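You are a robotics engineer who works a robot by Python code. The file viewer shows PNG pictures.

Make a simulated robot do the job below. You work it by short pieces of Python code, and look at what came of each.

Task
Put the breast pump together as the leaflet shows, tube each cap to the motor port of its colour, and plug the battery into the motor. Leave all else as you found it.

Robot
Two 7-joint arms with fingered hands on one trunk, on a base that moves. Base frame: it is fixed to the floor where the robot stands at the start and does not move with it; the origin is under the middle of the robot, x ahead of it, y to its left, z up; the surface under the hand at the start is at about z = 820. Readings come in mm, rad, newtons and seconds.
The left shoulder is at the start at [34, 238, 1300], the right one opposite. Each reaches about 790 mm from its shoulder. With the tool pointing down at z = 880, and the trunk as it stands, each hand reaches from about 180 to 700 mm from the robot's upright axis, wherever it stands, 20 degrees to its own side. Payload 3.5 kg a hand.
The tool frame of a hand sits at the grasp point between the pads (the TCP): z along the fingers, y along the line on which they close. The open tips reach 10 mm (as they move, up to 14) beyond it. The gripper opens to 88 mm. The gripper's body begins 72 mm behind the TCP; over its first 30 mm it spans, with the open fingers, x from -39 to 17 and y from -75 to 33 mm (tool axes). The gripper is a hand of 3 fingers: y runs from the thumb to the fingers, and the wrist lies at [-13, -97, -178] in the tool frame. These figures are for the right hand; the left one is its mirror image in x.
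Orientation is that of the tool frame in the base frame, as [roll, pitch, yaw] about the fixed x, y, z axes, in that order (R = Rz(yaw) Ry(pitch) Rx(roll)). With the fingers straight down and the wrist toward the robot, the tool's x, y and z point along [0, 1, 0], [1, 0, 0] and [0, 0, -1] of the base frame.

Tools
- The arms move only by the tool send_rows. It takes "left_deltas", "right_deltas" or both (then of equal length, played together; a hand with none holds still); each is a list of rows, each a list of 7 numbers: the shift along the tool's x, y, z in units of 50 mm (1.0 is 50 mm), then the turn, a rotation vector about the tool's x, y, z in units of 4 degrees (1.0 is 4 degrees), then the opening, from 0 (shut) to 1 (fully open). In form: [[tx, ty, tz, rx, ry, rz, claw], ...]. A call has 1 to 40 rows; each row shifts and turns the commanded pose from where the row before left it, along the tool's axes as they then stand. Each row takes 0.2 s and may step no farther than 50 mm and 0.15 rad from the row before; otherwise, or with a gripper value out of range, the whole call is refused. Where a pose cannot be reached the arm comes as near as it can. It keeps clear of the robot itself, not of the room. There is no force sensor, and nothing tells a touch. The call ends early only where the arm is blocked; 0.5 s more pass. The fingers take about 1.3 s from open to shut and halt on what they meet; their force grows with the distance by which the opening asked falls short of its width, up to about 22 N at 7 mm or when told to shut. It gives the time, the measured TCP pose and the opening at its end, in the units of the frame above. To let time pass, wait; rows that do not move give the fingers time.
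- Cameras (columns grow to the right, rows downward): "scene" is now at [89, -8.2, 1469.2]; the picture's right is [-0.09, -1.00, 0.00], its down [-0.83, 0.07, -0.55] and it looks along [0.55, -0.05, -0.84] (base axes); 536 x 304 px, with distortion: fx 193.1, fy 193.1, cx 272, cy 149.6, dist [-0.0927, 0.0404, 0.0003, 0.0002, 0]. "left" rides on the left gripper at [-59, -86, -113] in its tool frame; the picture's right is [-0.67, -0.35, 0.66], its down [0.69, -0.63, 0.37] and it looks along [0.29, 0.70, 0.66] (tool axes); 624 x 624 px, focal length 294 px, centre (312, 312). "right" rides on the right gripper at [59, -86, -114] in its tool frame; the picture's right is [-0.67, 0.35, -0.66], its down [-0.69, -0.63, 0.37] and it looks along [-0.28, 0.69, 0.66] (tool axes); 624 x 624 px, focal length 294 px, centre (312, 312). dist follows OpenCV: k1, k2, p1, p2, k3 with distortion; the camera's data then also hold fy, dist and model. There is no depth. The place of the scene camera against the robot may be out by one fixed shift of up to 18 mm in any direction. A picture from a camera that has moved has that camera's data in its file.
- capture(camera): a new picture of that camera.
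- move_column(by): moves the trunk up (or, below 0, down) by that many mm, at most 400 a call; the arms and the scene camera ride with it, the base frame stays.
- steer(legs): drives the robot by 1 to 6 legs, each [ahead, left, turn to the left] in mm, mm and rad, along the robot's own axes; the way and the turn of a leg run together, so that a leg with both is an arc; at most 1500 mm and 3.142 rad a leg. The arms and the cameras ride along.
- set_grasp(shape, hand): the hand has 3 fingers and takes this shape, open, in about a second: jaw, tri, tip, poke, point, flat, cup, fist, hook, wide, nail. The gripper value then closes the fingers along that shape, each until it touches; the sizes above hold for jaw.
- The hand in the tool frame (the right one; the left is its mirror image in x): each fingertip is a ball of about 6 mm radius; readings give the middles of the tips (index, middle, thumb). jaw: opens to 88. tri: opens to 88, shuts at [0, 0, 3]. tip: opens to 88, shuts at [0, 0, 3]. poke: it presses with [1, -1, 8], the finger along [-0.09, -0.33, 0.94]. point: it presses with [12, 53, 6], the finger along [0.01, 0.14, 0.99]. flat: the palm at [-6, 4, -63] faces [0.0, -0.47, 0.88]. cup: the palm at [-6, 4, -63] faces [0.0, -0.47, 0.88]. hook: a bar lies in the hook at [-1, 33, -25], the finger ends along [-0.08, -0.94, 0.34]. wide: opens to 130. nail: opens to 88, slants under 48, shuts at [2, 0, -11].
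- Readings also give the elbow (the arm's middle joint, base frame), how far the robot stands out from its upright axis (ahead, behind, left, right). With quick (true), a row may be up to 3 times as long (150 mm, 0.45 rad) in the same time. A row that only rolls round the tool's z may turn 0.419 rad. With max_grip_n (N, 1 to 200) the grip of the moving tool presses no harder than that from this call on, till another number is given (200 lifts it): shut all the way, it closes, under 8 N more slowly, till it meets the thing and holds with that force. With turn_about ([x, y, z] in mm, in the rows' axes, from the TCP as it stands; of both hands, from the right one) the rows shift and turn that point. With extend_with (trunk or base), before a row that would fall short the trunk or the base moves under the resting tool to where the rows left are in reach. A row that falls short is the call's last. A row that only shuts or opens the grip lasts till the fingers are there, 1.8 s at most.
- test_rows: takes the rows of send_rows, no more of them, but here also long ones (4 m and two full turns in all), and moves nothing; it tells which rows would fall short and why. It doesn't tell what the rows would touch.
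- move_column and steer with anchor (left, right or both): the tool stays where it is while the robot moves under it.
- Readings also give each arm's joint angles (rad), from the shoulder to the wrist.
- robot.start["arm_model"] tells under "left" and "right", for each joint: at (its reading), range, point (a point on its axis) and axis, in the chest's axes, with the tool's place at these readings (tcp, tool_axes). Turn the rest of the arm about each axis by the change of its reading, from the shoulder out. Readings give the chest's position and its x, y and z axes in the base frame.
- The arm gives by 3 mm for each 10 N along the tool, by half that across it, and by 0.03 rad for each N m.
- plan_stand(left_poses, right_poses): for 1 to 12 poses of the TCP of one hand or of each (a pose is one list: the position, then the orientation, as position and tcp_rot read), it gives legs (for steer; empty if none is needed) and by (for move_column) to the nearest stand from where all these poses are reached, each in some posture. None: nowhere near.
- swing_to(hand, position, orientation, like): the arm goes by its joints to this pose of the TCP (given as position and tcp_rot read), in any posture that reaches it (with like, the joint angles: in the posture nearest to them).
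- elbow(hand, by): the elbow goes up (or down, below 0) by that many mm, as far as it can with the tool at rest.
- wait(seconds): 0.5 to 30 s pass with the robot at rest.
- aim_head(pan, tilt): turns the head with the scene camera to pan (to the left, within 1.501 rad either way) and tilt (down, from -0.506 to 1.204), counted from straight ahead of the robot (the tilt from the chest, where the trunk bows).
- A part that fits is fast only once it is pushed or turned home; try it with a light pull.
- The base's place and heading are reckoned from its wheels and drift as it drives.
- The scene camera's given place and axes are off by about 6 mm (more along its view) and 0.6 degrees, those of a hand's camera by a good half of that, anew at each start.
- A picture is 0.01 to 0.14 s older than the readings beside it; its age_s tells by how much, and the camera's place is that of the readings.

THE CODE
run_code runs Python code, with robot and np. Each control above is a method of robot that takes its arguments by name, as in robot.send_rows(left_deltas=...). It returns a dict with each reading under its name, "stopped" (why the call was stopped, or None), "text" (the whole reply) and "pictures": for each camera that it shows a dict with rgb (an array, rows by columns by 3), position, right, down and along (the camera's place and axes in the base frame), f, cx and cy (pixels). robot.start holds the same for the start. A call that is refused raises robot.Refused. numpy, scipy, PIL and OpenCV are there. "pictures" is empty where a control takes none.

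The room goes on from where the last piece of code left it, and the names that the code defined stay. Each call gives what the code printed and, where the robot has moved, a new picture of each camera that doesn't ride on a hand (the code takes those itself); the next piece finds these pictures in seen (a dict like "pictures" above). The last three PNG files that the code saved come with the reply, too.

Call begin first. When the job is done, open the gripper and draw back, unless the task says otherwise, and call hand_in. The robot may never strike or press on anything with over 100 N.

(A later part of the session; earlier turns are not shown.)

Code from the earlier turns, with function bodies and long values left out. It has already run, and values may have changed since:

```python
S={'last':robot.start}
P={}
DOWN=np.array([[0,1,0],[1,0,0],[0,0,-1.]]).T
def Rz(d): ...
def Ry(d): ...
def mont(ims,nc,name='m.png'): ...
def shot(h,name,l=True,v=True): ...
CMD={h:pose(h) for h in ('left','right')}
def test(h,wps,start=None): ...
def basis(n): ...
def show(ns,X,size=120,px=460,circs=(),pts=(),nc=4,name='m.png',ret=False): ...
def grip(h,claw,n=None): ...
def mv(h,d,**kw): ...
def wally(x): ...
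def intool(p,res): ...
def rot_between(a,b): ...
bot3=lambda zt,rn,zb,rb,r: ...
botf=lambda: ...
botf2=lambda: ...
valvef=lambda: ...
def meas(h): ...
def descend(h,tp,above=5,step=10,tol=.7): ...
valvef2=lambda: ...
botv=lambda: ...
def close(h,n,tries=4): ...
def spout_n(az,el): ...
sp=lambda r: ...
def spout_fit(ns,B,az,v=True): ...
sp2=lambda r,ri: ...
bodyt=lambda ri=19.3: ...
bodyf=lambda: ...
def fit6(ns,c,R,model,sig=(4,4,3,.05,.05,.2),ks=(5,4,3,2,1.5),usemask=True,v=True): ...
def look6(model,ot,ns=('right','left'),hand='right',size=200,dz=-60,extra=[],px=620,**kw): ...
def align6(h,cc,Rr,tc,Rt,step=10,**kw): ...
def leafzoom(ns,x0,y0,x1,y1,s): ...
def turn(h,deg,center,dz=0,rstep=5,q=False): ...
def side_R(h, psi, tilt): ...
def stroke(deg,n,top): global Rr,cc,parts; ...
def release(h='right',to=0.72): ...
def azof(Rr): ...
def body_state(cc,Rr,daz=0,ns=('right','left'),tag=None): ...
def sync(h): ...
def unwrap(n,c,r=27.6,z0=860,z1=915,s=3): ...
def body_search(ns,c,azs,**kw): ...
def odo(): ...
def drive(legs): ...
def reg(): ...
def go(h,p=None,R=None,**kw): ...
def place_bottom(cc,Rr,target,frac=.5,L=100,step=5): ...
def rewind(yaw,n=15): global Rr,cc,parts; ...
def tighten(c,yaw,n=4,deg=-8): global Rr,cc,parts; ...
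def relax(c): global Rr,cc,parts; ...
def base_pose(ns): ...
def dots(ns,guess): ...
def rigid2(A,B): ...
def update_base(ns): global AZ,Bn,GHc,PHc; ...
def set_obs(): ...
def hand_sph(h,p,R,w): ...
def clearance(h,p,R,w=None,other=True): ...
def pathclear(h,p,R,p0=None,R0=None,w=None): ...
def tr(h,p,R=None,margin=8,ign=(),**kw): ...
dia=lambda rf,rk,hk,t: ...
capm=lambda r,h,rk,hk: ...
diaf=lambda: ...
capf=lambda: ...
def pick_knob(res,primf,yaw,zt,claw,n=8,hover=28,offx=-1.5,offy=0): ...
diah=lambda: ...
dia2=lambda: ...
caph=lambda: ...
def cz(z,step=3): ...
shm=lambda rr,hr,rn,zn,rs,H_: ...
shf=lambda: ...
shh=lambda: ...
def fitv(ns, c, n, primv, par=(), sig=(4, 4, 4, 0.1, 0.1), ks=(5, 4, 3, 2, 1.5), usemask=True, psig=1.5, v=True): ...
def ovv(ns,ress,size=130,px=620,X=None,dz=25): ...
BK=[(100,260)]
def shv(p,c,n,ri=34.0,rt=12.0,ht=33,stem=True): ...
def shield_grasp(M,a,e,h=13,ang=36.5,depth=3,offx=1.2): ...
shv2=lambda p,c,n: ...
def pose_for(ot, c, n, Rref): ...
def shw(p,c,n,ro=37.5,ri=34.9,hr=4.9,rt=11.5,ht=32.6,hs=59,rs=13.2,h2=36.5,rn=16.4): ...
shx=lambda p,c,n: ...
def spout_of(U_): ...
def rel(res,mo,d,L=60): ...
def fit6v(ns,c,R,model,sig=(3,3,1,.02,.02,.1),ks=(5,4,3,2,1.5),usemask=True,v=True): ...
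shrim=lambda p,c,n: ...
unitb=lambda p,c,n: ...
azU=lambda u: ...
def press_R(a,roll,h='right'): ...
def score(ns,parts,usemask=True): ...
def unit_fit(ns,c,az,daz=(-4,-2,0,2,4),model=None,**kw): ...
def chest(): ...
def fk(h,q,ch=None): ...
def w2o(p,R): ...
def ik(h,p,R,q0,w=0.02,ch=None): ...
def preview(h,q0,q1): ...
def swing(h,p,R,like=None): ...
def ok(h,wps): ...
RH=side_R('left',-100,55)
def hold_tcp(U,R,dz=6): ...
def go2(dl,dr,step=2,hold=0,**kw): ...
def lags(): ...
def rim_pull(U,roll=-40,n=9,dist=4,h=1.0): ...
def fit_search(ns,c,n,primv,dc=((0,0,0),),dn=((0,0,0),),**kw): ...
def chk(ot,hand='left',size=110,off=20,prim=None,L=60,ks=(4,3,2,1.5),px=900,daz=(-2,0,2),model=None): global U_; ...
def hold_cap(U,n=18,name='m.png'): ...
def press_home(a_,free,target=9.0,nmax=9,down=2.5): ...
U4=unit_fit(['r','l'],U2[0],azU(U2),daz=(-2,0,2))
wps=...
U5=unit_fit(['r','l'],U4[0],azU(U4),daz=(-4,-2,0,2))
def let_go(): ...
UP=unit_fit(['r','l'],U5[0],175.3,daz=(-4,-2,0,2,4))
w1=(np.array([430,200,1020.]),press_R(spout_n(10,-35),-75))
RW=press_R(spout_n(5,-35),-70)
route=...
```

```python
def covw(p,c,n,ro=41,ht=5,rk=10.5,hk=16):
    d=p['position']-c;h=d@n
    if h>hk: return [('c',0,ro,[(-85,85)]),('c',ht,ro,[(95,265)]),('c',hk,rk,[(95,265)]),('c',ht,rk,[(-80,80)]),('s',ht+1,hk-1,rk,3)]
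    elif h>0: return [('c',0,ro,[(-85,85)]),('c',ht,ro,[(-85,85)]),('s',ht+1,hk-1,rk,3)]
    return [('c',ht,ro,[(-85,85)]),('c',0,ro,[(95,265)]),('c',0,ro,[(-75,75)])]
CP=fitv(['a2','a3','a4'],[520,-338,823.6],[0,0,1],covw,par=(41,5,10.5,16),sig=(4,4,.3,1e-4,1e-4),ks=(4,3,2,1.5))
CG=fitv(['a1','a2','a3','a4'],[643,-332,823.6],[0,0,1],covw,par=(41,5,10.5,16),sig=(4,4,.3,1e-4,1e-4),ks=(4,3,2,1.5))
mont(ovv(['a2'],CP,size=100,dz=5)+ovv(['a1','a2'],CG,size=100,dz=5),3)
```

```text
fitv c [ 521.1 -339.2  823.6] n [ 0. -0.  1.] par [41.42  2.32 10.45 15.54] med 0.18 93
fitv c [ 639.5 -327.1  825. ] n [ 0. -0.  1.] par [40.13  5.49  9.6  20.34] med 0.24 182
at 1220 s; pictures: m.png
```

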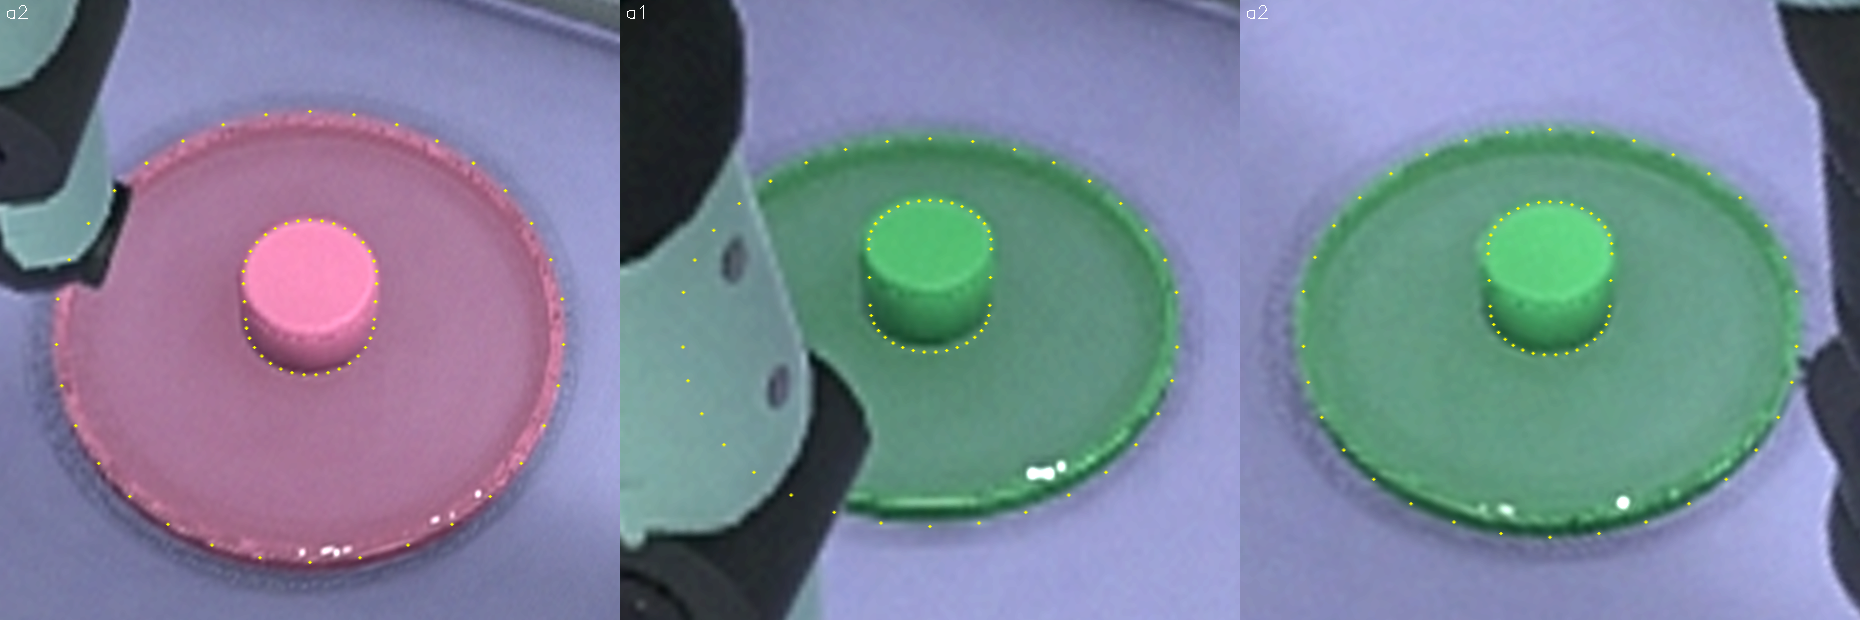

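```python
for c in (CP[0],np.array([641,-330,823.6])):
    for yaw in (-40,-20,0):
        Rg=Rz(yaw)@DOWN;print(np.round(c),yaw,'wall',round(clearance('right',c+[0,0,15],Rg,w=40)['wall']),end=' ');test('right',[(c+[0,0,70],Rg),(c+[0,0,12],Rg)])
Rg=Rz(-25)@DOWN
tr('right',[520,-338,880],Rg,claw=0.5);shot('right','a5',l=False)
tr('right',[590,-330,880],Rg,claw=0.5);shot('right','a6',l=False)
Rv=Rz(-50)@Ry(-40)@DOWN
if ok('right',[(np.array([560,-290,870.]),Rv)]):
    tr('right',[560,-290,870.],Rv);shot('right','a7',l=False)
mont(show(['a5','a6','a7'],[520,-338,828],size=100,px=620,ret=True)+show(['a5','a6','a7'],[641,-330,828],size=100,px=620,ret=True),3)
```

```text
[ 521. -339.  824.] -40 wall 45 3 rows: every row is in reach
[ 521. -339.  824.] -20 wall 45 2 rows: every row is in reach
[ 521. -339.  824.] 0 wall 11 2 rows: every row is in reach
[ 641. -330.  824.] -40 wall 61 3 rows: right hand would fall short: row 3 (row 3: the arm is stretched; short by 45.0 mm and 0.0 rad; the last pose is in reach with the trunk moved by -100.0 mm; with extend_with the robot looks for a place from which the rows are in reach)
[ 641. -330.  824.] -20 wall 61 3 rows: right hand would fall short: row 3 (row 3: the arm is stretched; short by 58.0 mm and 0.0 rad; the last pose is in reach with the trunk moved by -150.0 mm; with extend_with the robot looks for a place from which the rows are in reach)
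[ 641. -330.  824.] 0 wall 27 3 rows: right hand would fall short: row 2, 3 (row 2: the arm is stretched; short by 17.0 mm and 0.017 rad; the last pose is in reach with the trunk moved by -150.0 mm; with extend_with the robot looks for a place from which the rows are in reach)
right [ 523.2 -337.4  880.1] err [3.2 0.6 0.1] [ 0.1 -0.2  0.2] w 44.3 elb [212.5, -263.8, 1245.3] t 1221.3
right [ 593.  -329.4  879.6] err [ 3.   0.6 -0.4] [-0.   0.1  0.3] w 44.3 elb [257.2, -234.6, 1206.9] t 1222.2
2 rows: every row is in reach
right [ 563.8 -287.6  870.6] err [3.8 2.4 0.6] [ 0.1 -0.   0.5] w 44.3 elb [243.4, -237.9, 1149.7] t 1225.0
at 1225 s; pictures: scene, m.png
```

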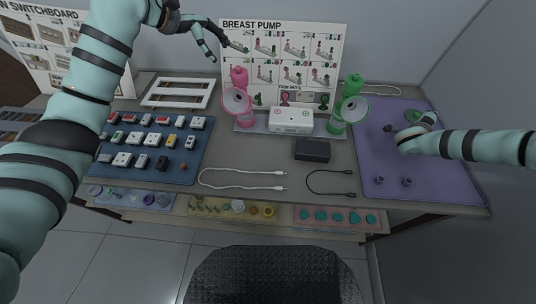

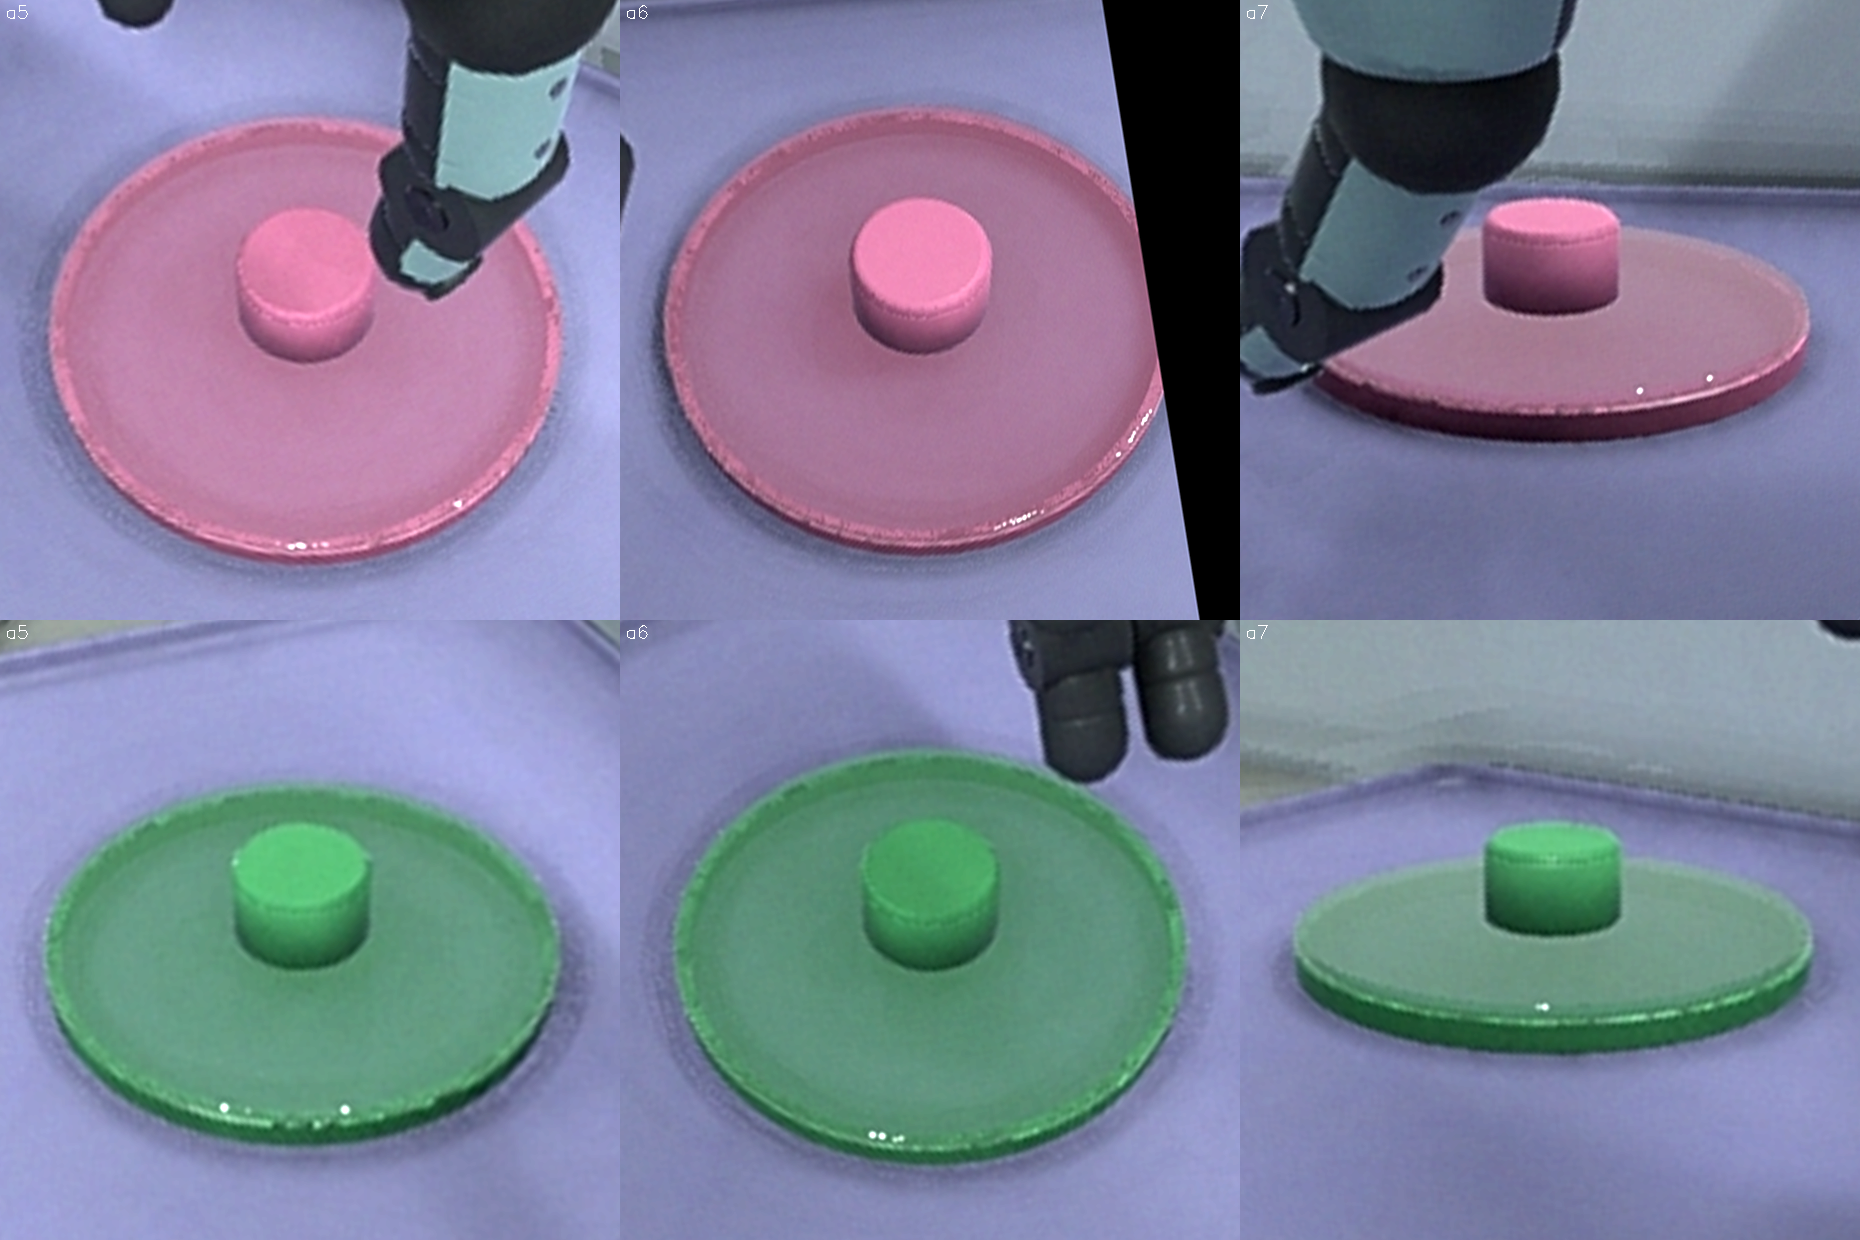

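```python
CP=fitv(['a5','a6','a7'],[520.5,-338.5,823.6],[0,0,1],covw,par=(41,5.5,10.7,18),sig=(4,4,1,1e-4,1e-4),ks=(4,3,2,1.5))
CG=fitv(['a5','a6','a7'],[641,-330,823.6],[0,0,1],covw,par=(41,5.5,10.7,18),sig=(4,4,1,1e-4,1e-4),ks=(4,3,2,1.5))
mont(ovv(['a5','a6','a7'],CP,size=100,dz=5)+ovv(['a5','a6','a7'],CG,size=100,dz=5),3)
```

```text
fitv c [ 520.9 -338.5  823.7] n [0. 0. 1.] par [40.94  6.76 10.12 20.28] med 0.35 143
fitv c [ 640.4 -329.7  823.1] n [ 0. -0.  1.] par [39.99  7.21 10.05 20.31] med 0.31 258
at 1225 s; pictures: m.png
```

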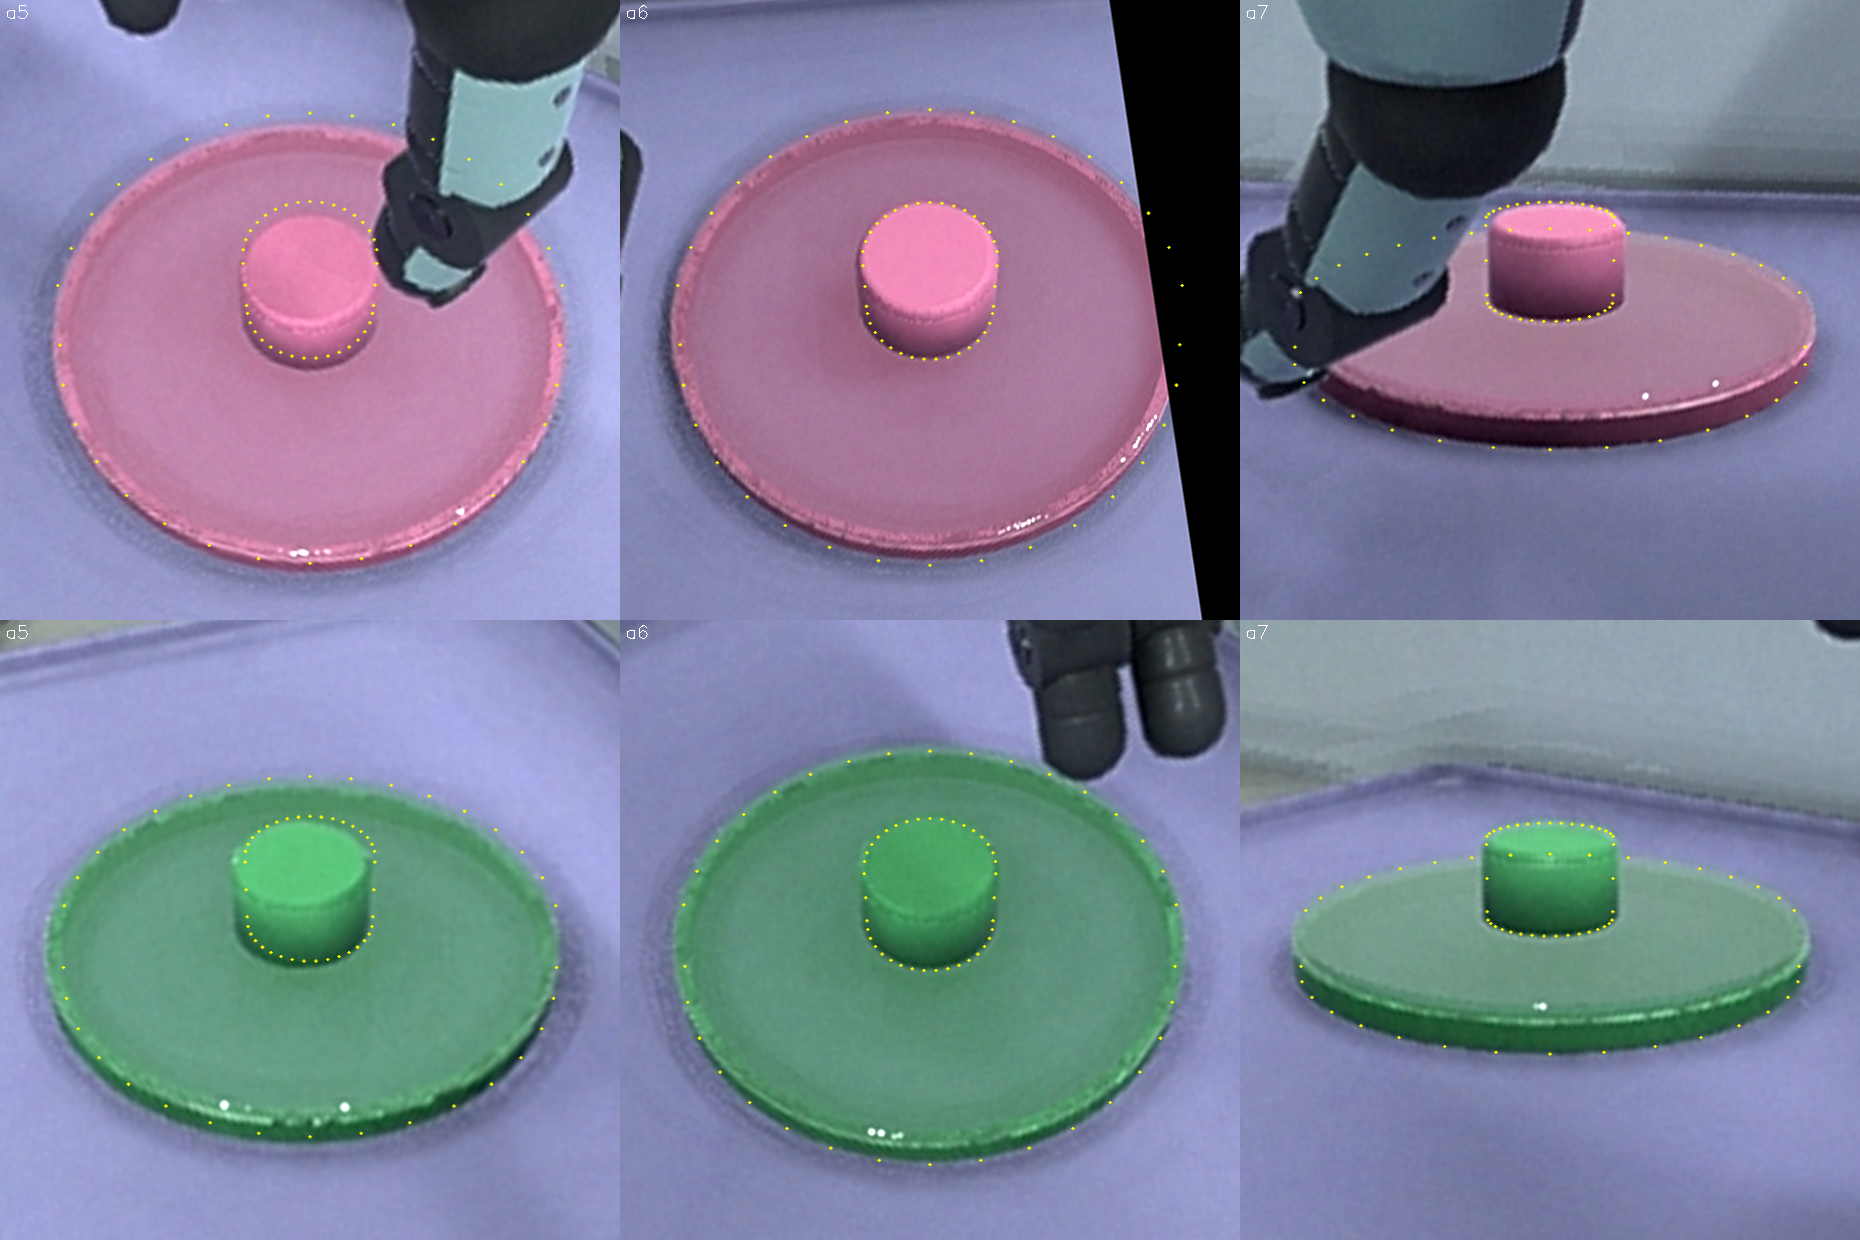

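```python
def hold_cap2(U,n=16):
    pH=hold_tcp(U,RH)
    go('left',pH-RH[:,2]*28,RH,step=20,q=True)
    shot('left','l');e=(P['l']['best'][0]+meas('left'))/2-CMD['left'][0];print('e',np.round(e,1))
    go('left',pH-e,RH,step=8,q=True);print(np.round(meas('left')-pH,1))
    close('left',n)
    shot('left','l')
    return unit_fit(['l'],U[0],azU(U),daz=(-4,-2,0,2,4),sig=(1.5,1.5,.3,.01,.01,.1))
U2=hold_cap2(UP)
CW=(40.8,6.5,10.6,19.5)
covx=lambda p,c,n:covw(p,c,n,*CW)
covf=lambda:covw({'position':np.array([0,0,99.])},np.zeros(3),np.array([0,0,1.]),*CW)
tr('right',[520,-300,920],Rz(-25)@DOWN,q=True)
r,w=pick_knob((np.array([520.7,-338.5,823.6]),),covf,-25,16.3,0.45,n=10,hover=22)
mv('right',[0,0,10],step=8,q=True)
p=shot('right','b',l=False);t,R=p['best']
OTc=(np.array([-1.5,-1,16.3]),np.array([0,0,-1.]))
res=fit_search(['b'],t+R@OTc[0],R@OTc[1],covx,sig=(3,3,1,.05,.05),ks=(5,4,3,2,1.5));OTc=intool(p,res);print(OTc)
mont(ovv(['l'],U2[2],size=180,X=U2[0]+[-25,0,0])+show(['c'],r[0]+[0,0,10],size=110,px=620,ret=True)+ovv(['b'],res,size=110,dz=10),3)
```

```text
loc 120 dt [-0.18  0.37 -1.06] dr [-0.04 -0.09  0.  ] rms 0.033
e [1.4 1.1 0.9]
[ 0.2 -0.4 -0.8]
grip left 42.2 [[-5.0, 26.9, 2.7], [9.4, 27.8, 2.9], [0.4, -28.3, 2.1]] None
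closed left 41.4 [[-5.2, 28.5, 3.5], [9.4, 27.8, 2.9], [0.4, -28.3, 2.1]]
loc 121 dt [-0.13  1.23  0.16] dr [-0.07 -0.07  0.06] rms 0.03
unit c [ 596.   327.  1019.1] z [-0.  0.  1.] az 174.4 scores [0.15 0.22 0.23 0.14 0.12] shield [ 516.4  334.7 1000.1]
settle right [-0.3 -0.3  0.6] cmd-off [-3.7 -1.   0.4]
fit c [ 521.01 -338.69  823.6 ] n [-0.  0.  1.] par [] med 0.21 85
intool [-1.31 -0.15 38.57]
descend err [ 0.1 -0.7  0.7]
grip right 11.9 [[5.6, 13.3, 3.2], [-9.2, 13.5, 4.1], [-0.2, -18.1, 3.6]] None
closed right 12.2 [[4.7, 12.2, 3.8], [-10.6, 11.9, 3.5], [0.3, -16.0, 3.1]]
best c [ 522.  -341.5  828.9] n [-0.   -0.1   0.99] scores [0.32]
(array([-3.32,  0.48, 20.47]), array([-0.09,  0.04, -0.99]))
at 1242 s; pictures: scene, m.png
```

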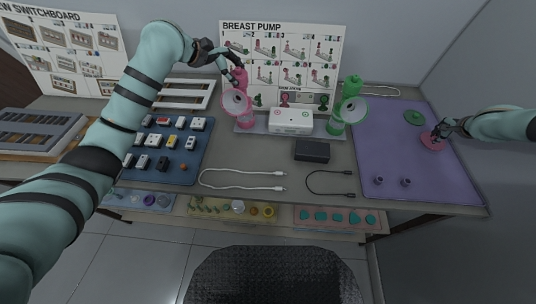

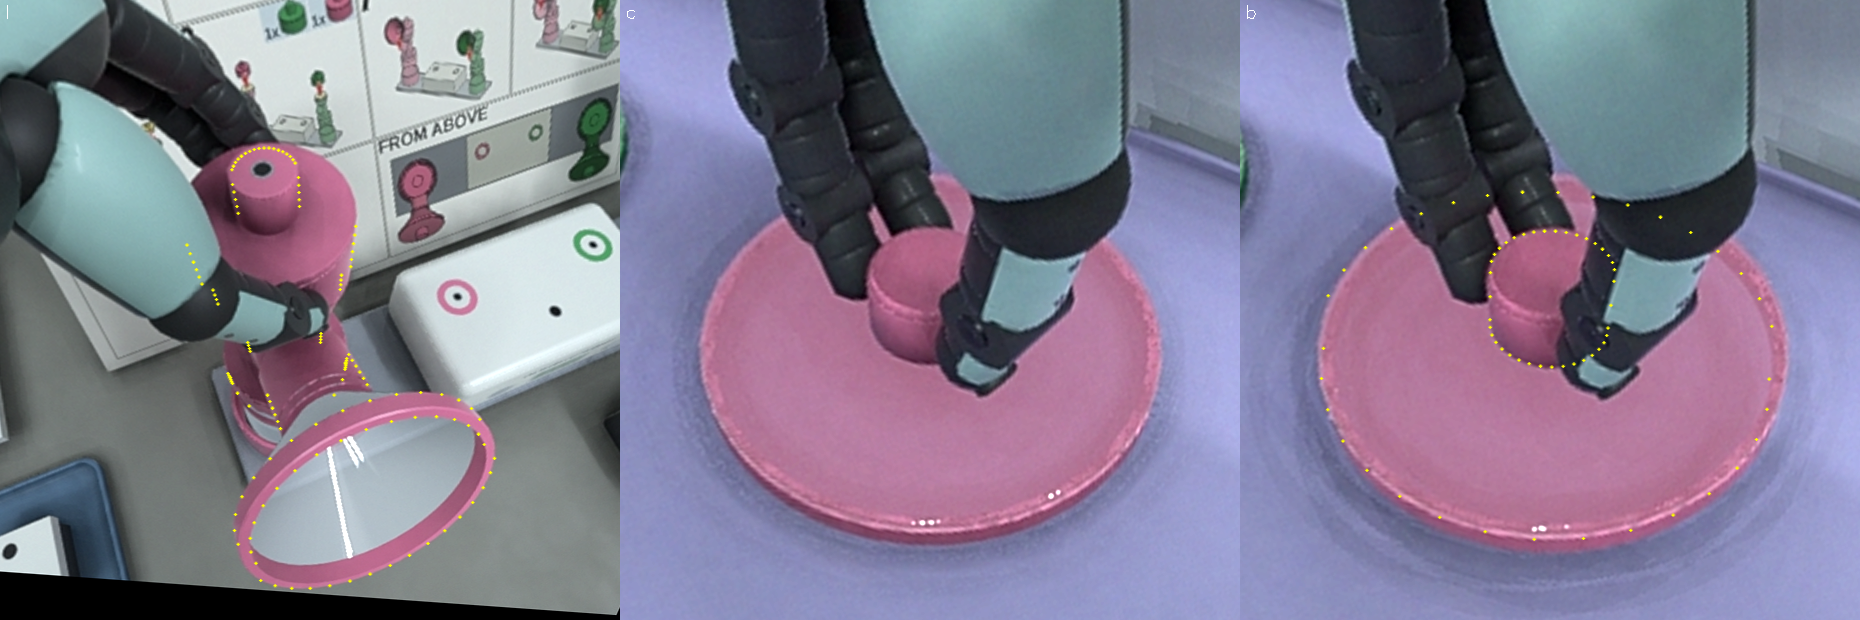

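```python
OTc=(np.array([-1.5,-1.5,16.8]),np.array([0,0,-1.]))
Ms,a_=U2[2][2][0],U2[2][2][1]
pc,Rc=pose_for(OTc,Ms-a_*25,-a_,press_R(a_,-75))
route=[(np.array([500,-290,900.]),Rz(-20)@DOWN),(np.array([440,-130,960.]),Rz(0)@Ry(-30)@DOWN),(np.array([412,-10,1000.]),RW),(np.array([425,200,1020.]),RW),(pc-a_*30,Rc),(pc,Rc)]
if ok('right',route+[(pc+a_*40,Rc)]):
    for w in route: tr('right',*w,chunk=40,rstep=8,step=48,q=True,ign=('p','other') if w is route[-1] else ());print(S['last']['clock'],S['last']['right_elbow'],S['last']['right_width'])
    shot('right','r');shot('left','l');print(S['last']['right_joint angles'])
    t,R=P['r']['best'];n=R@OTc[1];e1,e2,_=basis(n)
    res=fit_search(['r','l'],t+R@OTc[0],n,covx,dn=((0,0,0),e1*.06,-e1*.06,e2*.06,-e2*.06),ks=(4,3,2,1.5));OTc2=intool(P['r'],res);print(OTc2)
    U3=unit_fit(['r','l'],U2[0],azU(U2),daz=(-2,0,2))
    mont(ovv(['r','l'],[res]+U3[2],px=900,size=150,X=Ms-a_*10),2)
```

```text
9 rows: every row is in reach
1242.6 [181.1, -281.0, 1252.6] 11.2
1244.3 [117.3, -305.6, 1252.1] 11.4
1246.2 [172.6, -274.7, 1115.6] 11.4
1248.3 [244.8, -74.7, 980.7] 11.4
1249.7 [257.2, 92.1, 1002.9] 11.5
1250.6 [274.3, 90.7, 1019.4] 11.9
loc 47 dt [ 0.12  0.44 -0.16] dr [0.18 0.05 0.04] rms 0.042
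loc 121 dt [-0.33  1.02 -1.13] dr [ 0.01 -0.08 -0.05] rms 0.034
[1.033, -0.084, -1.328, 1.417, -0.005, -2.398, 2.63]
best c [ 493.2  339.5 1010.3] n [-0.93  0.11  0.34] scores [0.05 0.06 0.04 0.04 0.04]
(array([-1.88, -1.2 , 17.39]), array([ 0.  , -0.08, -1.  ]))
unit c [ 595.4  328.7 1018.4] z [0.01 0.01 1.  ] az 173.6 scores [0.3  0.31 0.21] shield [515.8 337.4 999.9]
at 1251 s; pictures: scene, m.png
```

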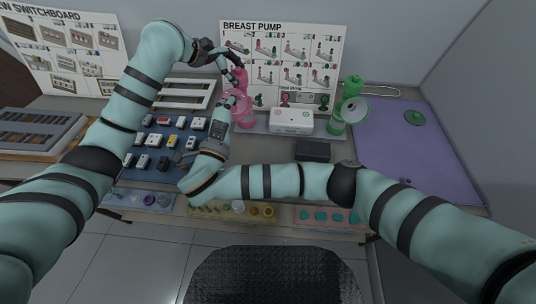

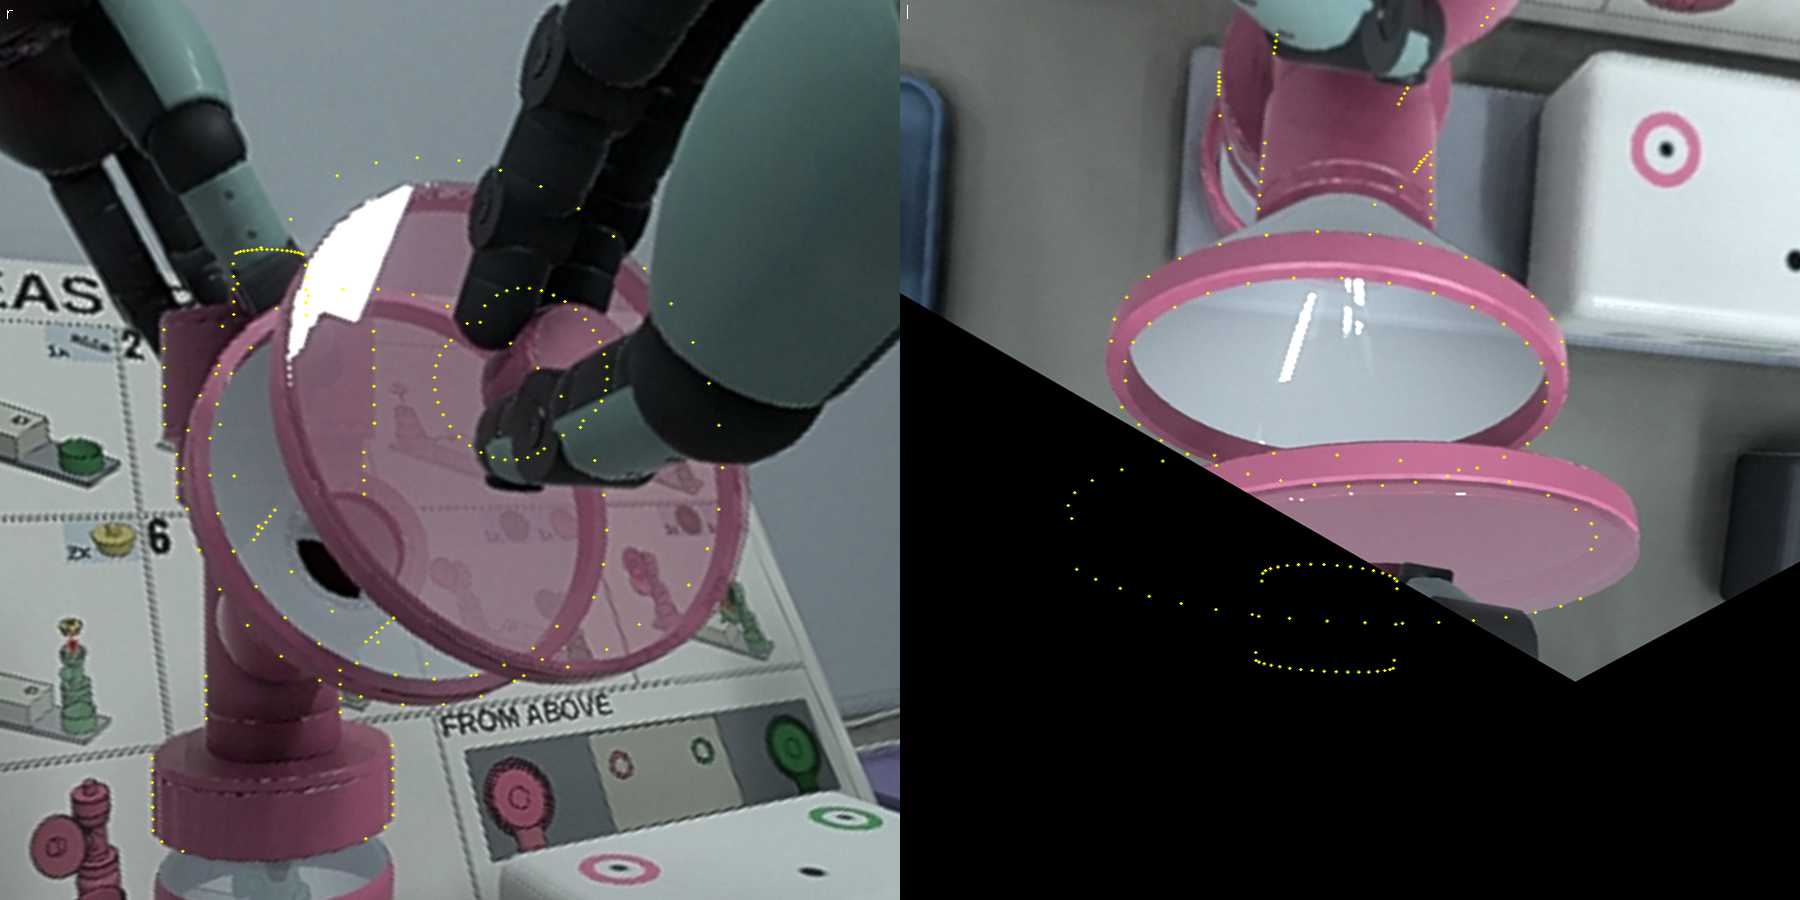

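```python
print(S['last']['right_fingertips'])
t,R=P['r']['best'];n=R@OTc[1];X_,Y_=R[:,0],R[:,1]
res=fit_search(['r','l'],t+R@np.array([-9,-3,17.]),n,covx,dc=((0,0,0),X_*2.5,-X_*2.5,Y_*3,-Y_*3),dn=((0,0,0),X_*.08,-X_*.08,Y_*.08,-Y_*.08),ks=(4,3,2,1.5));OTc2=intool(P['r'],res);print(OTc2)
mont(ovv(['r','l'],[res,U3[2][2]],px=900,size=120,X=res[0]),2)
```

```text
[[5.4, 5.0, 2.1], [-8.9, 11.6, 2.8], [-1.0, -14.1, 3.4]]
best c [ 492.5  332.4 1008.2] n [-0.91  0.04  0.41] scores [0.15 0.12 0.14 0.15 0.11 0.09 0.09 0.14 0.09 0.08 0.14 0.13 0.08 0.09 0.09 0.18 0.11 0.19 0.12 0.14 0.09 0.08 0.08 0.15 0.09]
(array([-9.27, -1.24, 18.27]), array([-0.05,  0.  , -1.  ]))
at 1251 s; pictures: m.png
```

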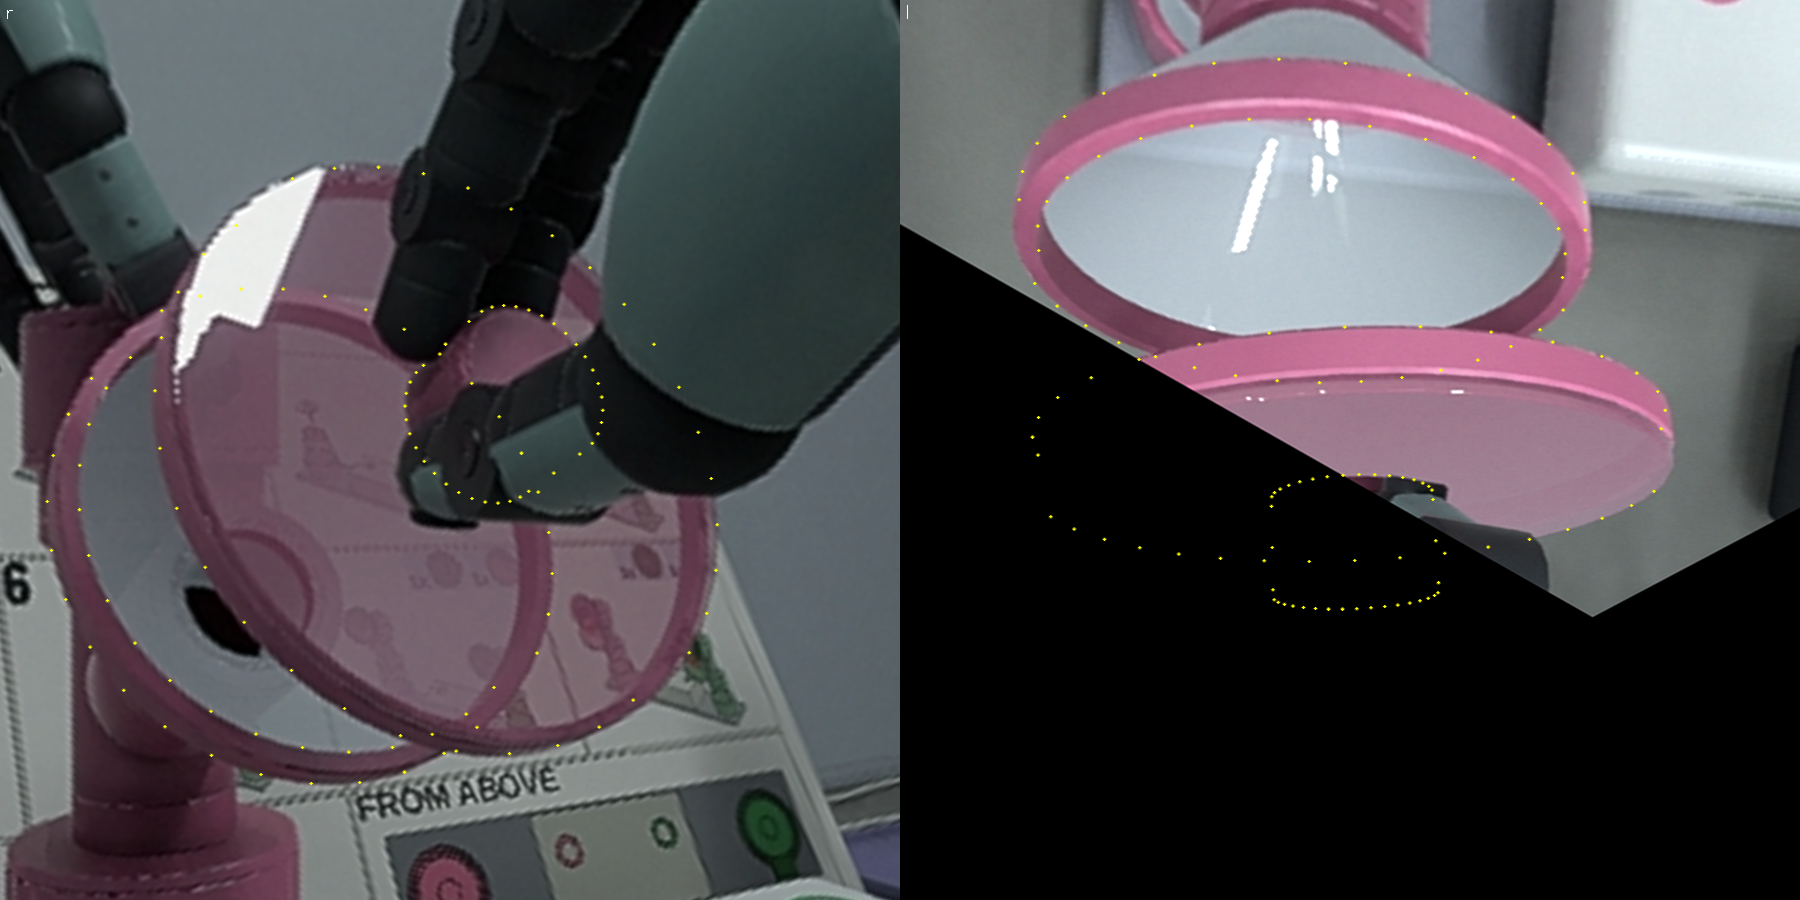

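```python
rs_=fitv(['r','l'],U3[2][2][0],U3[2][2][1],shrim,ks=(2,1.5,1.5),sig=(1.5,1.5,1.5,.015,.015))
def relc(res,rs_):
    a=rs_[1];e1=np.cross([0,0,1],a);e1/=np.linalg.norm(e1);e2=np.cross(a,e1);v=res[0]-rs_[0]
    print('cover: depth %.1f left %.1f up %.1f | axis left %.1f up %.1f deg'%(v@a,v@e1,v@e2,np.degrees(-res[1]@e1),np.degrees(-res[1]@e2)));return v@a,v@e1,v@e2
relc(res,rs_)
Ms,a_=rs_[0],rs_[1]
X_=CMD['right'][1][:,0]
Rd=rot_between(res[1],-a_);p0,R0=CMD['right']
go('right',Ms-a_*2.0+X_*0.5+Rd@(p0-res[0]),Rd@R0,step=13,rstep=3,max_grip_n=5)
print(S['last']['right_fingertips'])
def chkc(ot,rs0,size=120,px=900):
    shot('right','r',v=False);shot('left','l',v=False)
    t,R=P['r']['best'];n=R@ot[1];X_,Y_=R[:,0],R[:,1]
    res=fit_search(['r','l'],t+R@ot[0],n,covx,dc=((0,0,0),X_*2,-X_*2,-X_*4),dn=((0,0,0),X_*.05,-X_*.05,Y_*.05,-Y_*.05),ks=(3,2,1.5));o=intool(P['r'],res);print(o)
    rs=fitv(['r','l'],rs0[0],rs0[1],shrim2,ks=(3,2,1.5),sig=(1.5,1.5,1.5,.01,.01));relc(res,rs)
    mont(ovv(['r','l'],[res,rs],px=px,size=size,X=rs0[0]),2)
    return res,o,rs
shrim2=lambda p,c,n:[('c',5.4,38.3,[(-85,85)]),('c',0,35.4,[(-85,85)]),('c',0,38.3,BK)]
res,OTc3,rs2=chkc(OTc2,rs_)
```

```text
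fitv c [ 515.9  337.4 1000. ] n [ 0.9  -0.11 -0.42] par [] med 0.24 92
cover: depth -24.0 left -7.7 up -2.1 | axis left 4.2 up 0.7 deg
right [ 502.   348.7 1012.8] err [0.1 2.3 0.7] [0.  0.  0.4] w 11.3 elb [273.4, 110.2, 1032.0] t 1251.6
[[4.8, 6.9, 2.0], [-10.0, 12.8, 3.5], [0.2, -13.6, 3.4]]
best c [ 514.1  338.3 1000.1] n [-0.89  0.1   0.44] scores [0.18 0.2  0.18 0.17 0.19 0.2  0.12 0.19 0.09 0.19 0.12 0.16 0.12 0.12 0.11 0.08 0.09 0.08 0.09 0.07]
(array([-8.69, -1.78, 18.29]), array([-0.05,  0.02, -1.  ]))
fitv c [ 516.2  337.  1000. ] n [ 0.9  -0.11 -0.42] par [] med 0.24 66
cover: depth -2.1 left 1.0 up -0.9 | axis left 0.1 up -1.0 deg
at 1252 s; pictures: scene, m.png
```

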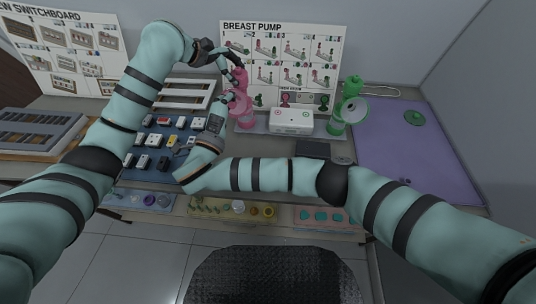

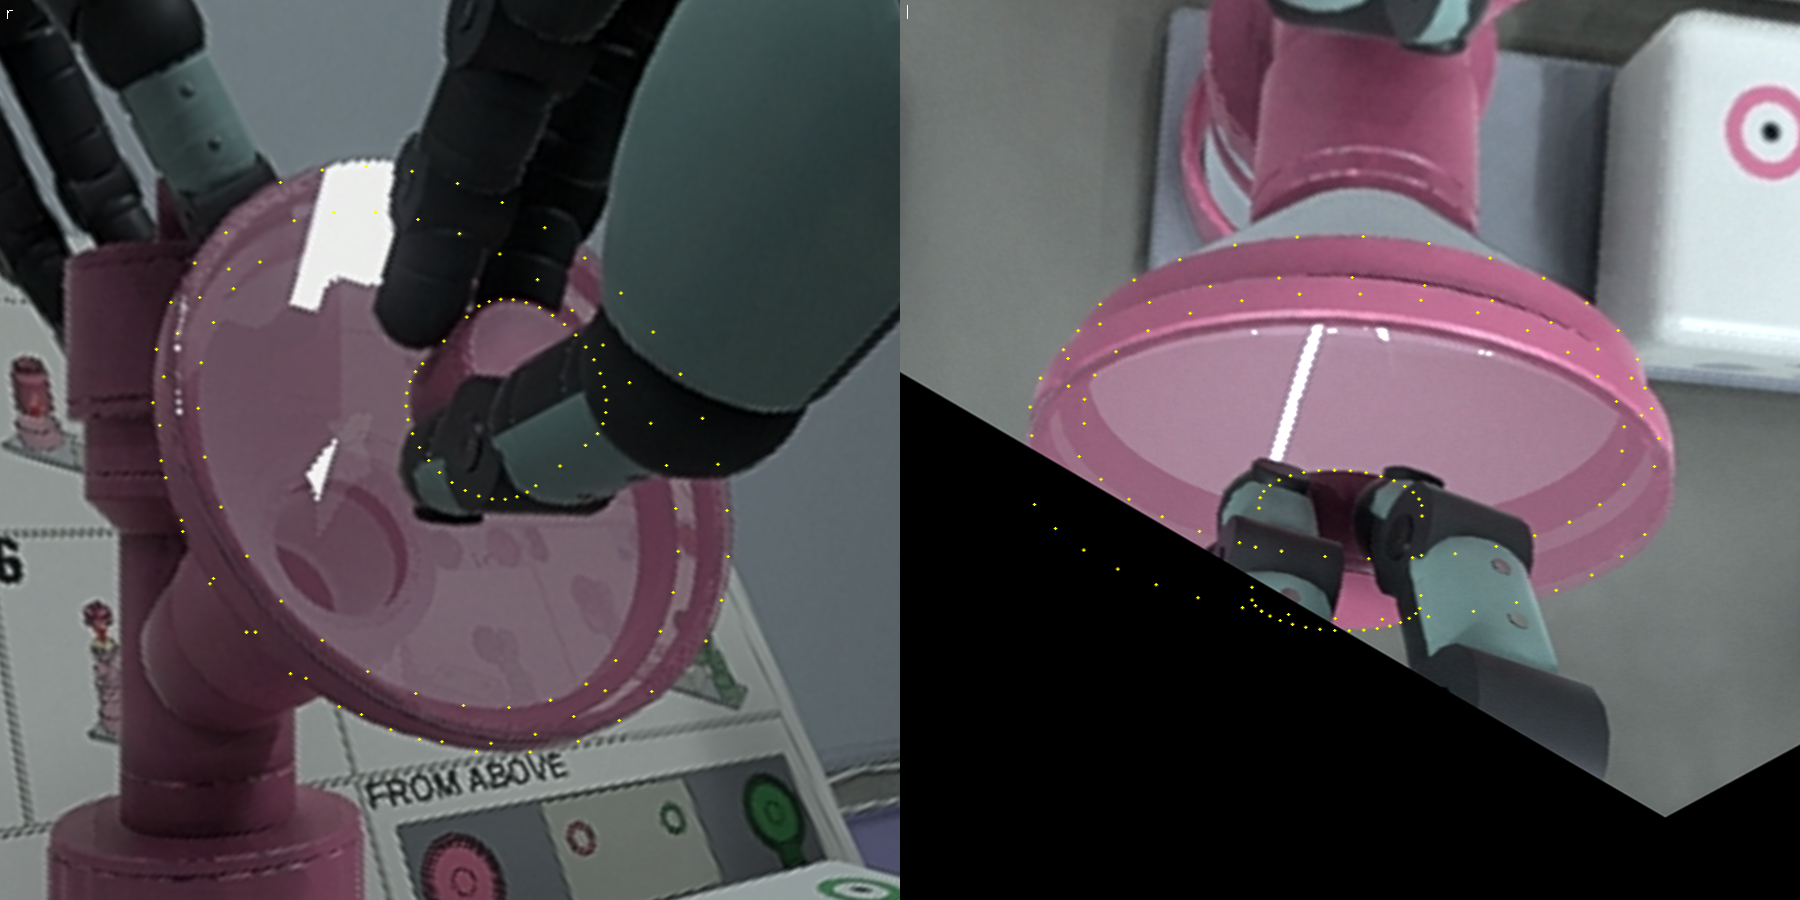

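```python
e1=np.cross([0,0,1],a_);e1/=np.linalg.norm(e1);e2=np.cross(a_,e1)
l0,r0=lags()
go('right',CMD['right'][0]+e2*0.8-e1*0.4+a_*7.0,step=2.5)
l,r=lags();print('lag',-(r-r0)@a_,S['last']['right_fingertips'])
res,OTc4,rs3=chkc(OTc3,rs_)
```

```text
right [ 508.8  348.  1012.2] err [0.3 2.9 2.3] [0.  0.  0.4] w 11.4 elb [273.3, 106.6, 1038.1] t 1252.5
lag 0.06294418225778324 [[4.9, 8.1, 1.7], [-10.0, 12.8, 3.5], [-0.6, -15.3, 3.9]]
best c [520.6 337.6 998.9] n [-0.9   0.12  0.42] scores [0.21 0.22 0.22 0.21 0.22 0.14 0.11 0.2  0.11 0.12 0.19 0.2  0.1  0.12 0.17 0.1  0.11 0.08 0.1  0.08]
(array([-8.92, -1.46, 18.11]), array([-0.04, -0.  , -1.  ]))
fitv c [ 516.2  337.8 1000.3] n [ 0.9  -0.11 -0.43] par [] med 0.14 58
cover: depth 4.5 left 0.4 up 0.6 | axis left -0.4 up 0.3 deg
at 1253 s; pictures: scene, m.png
```

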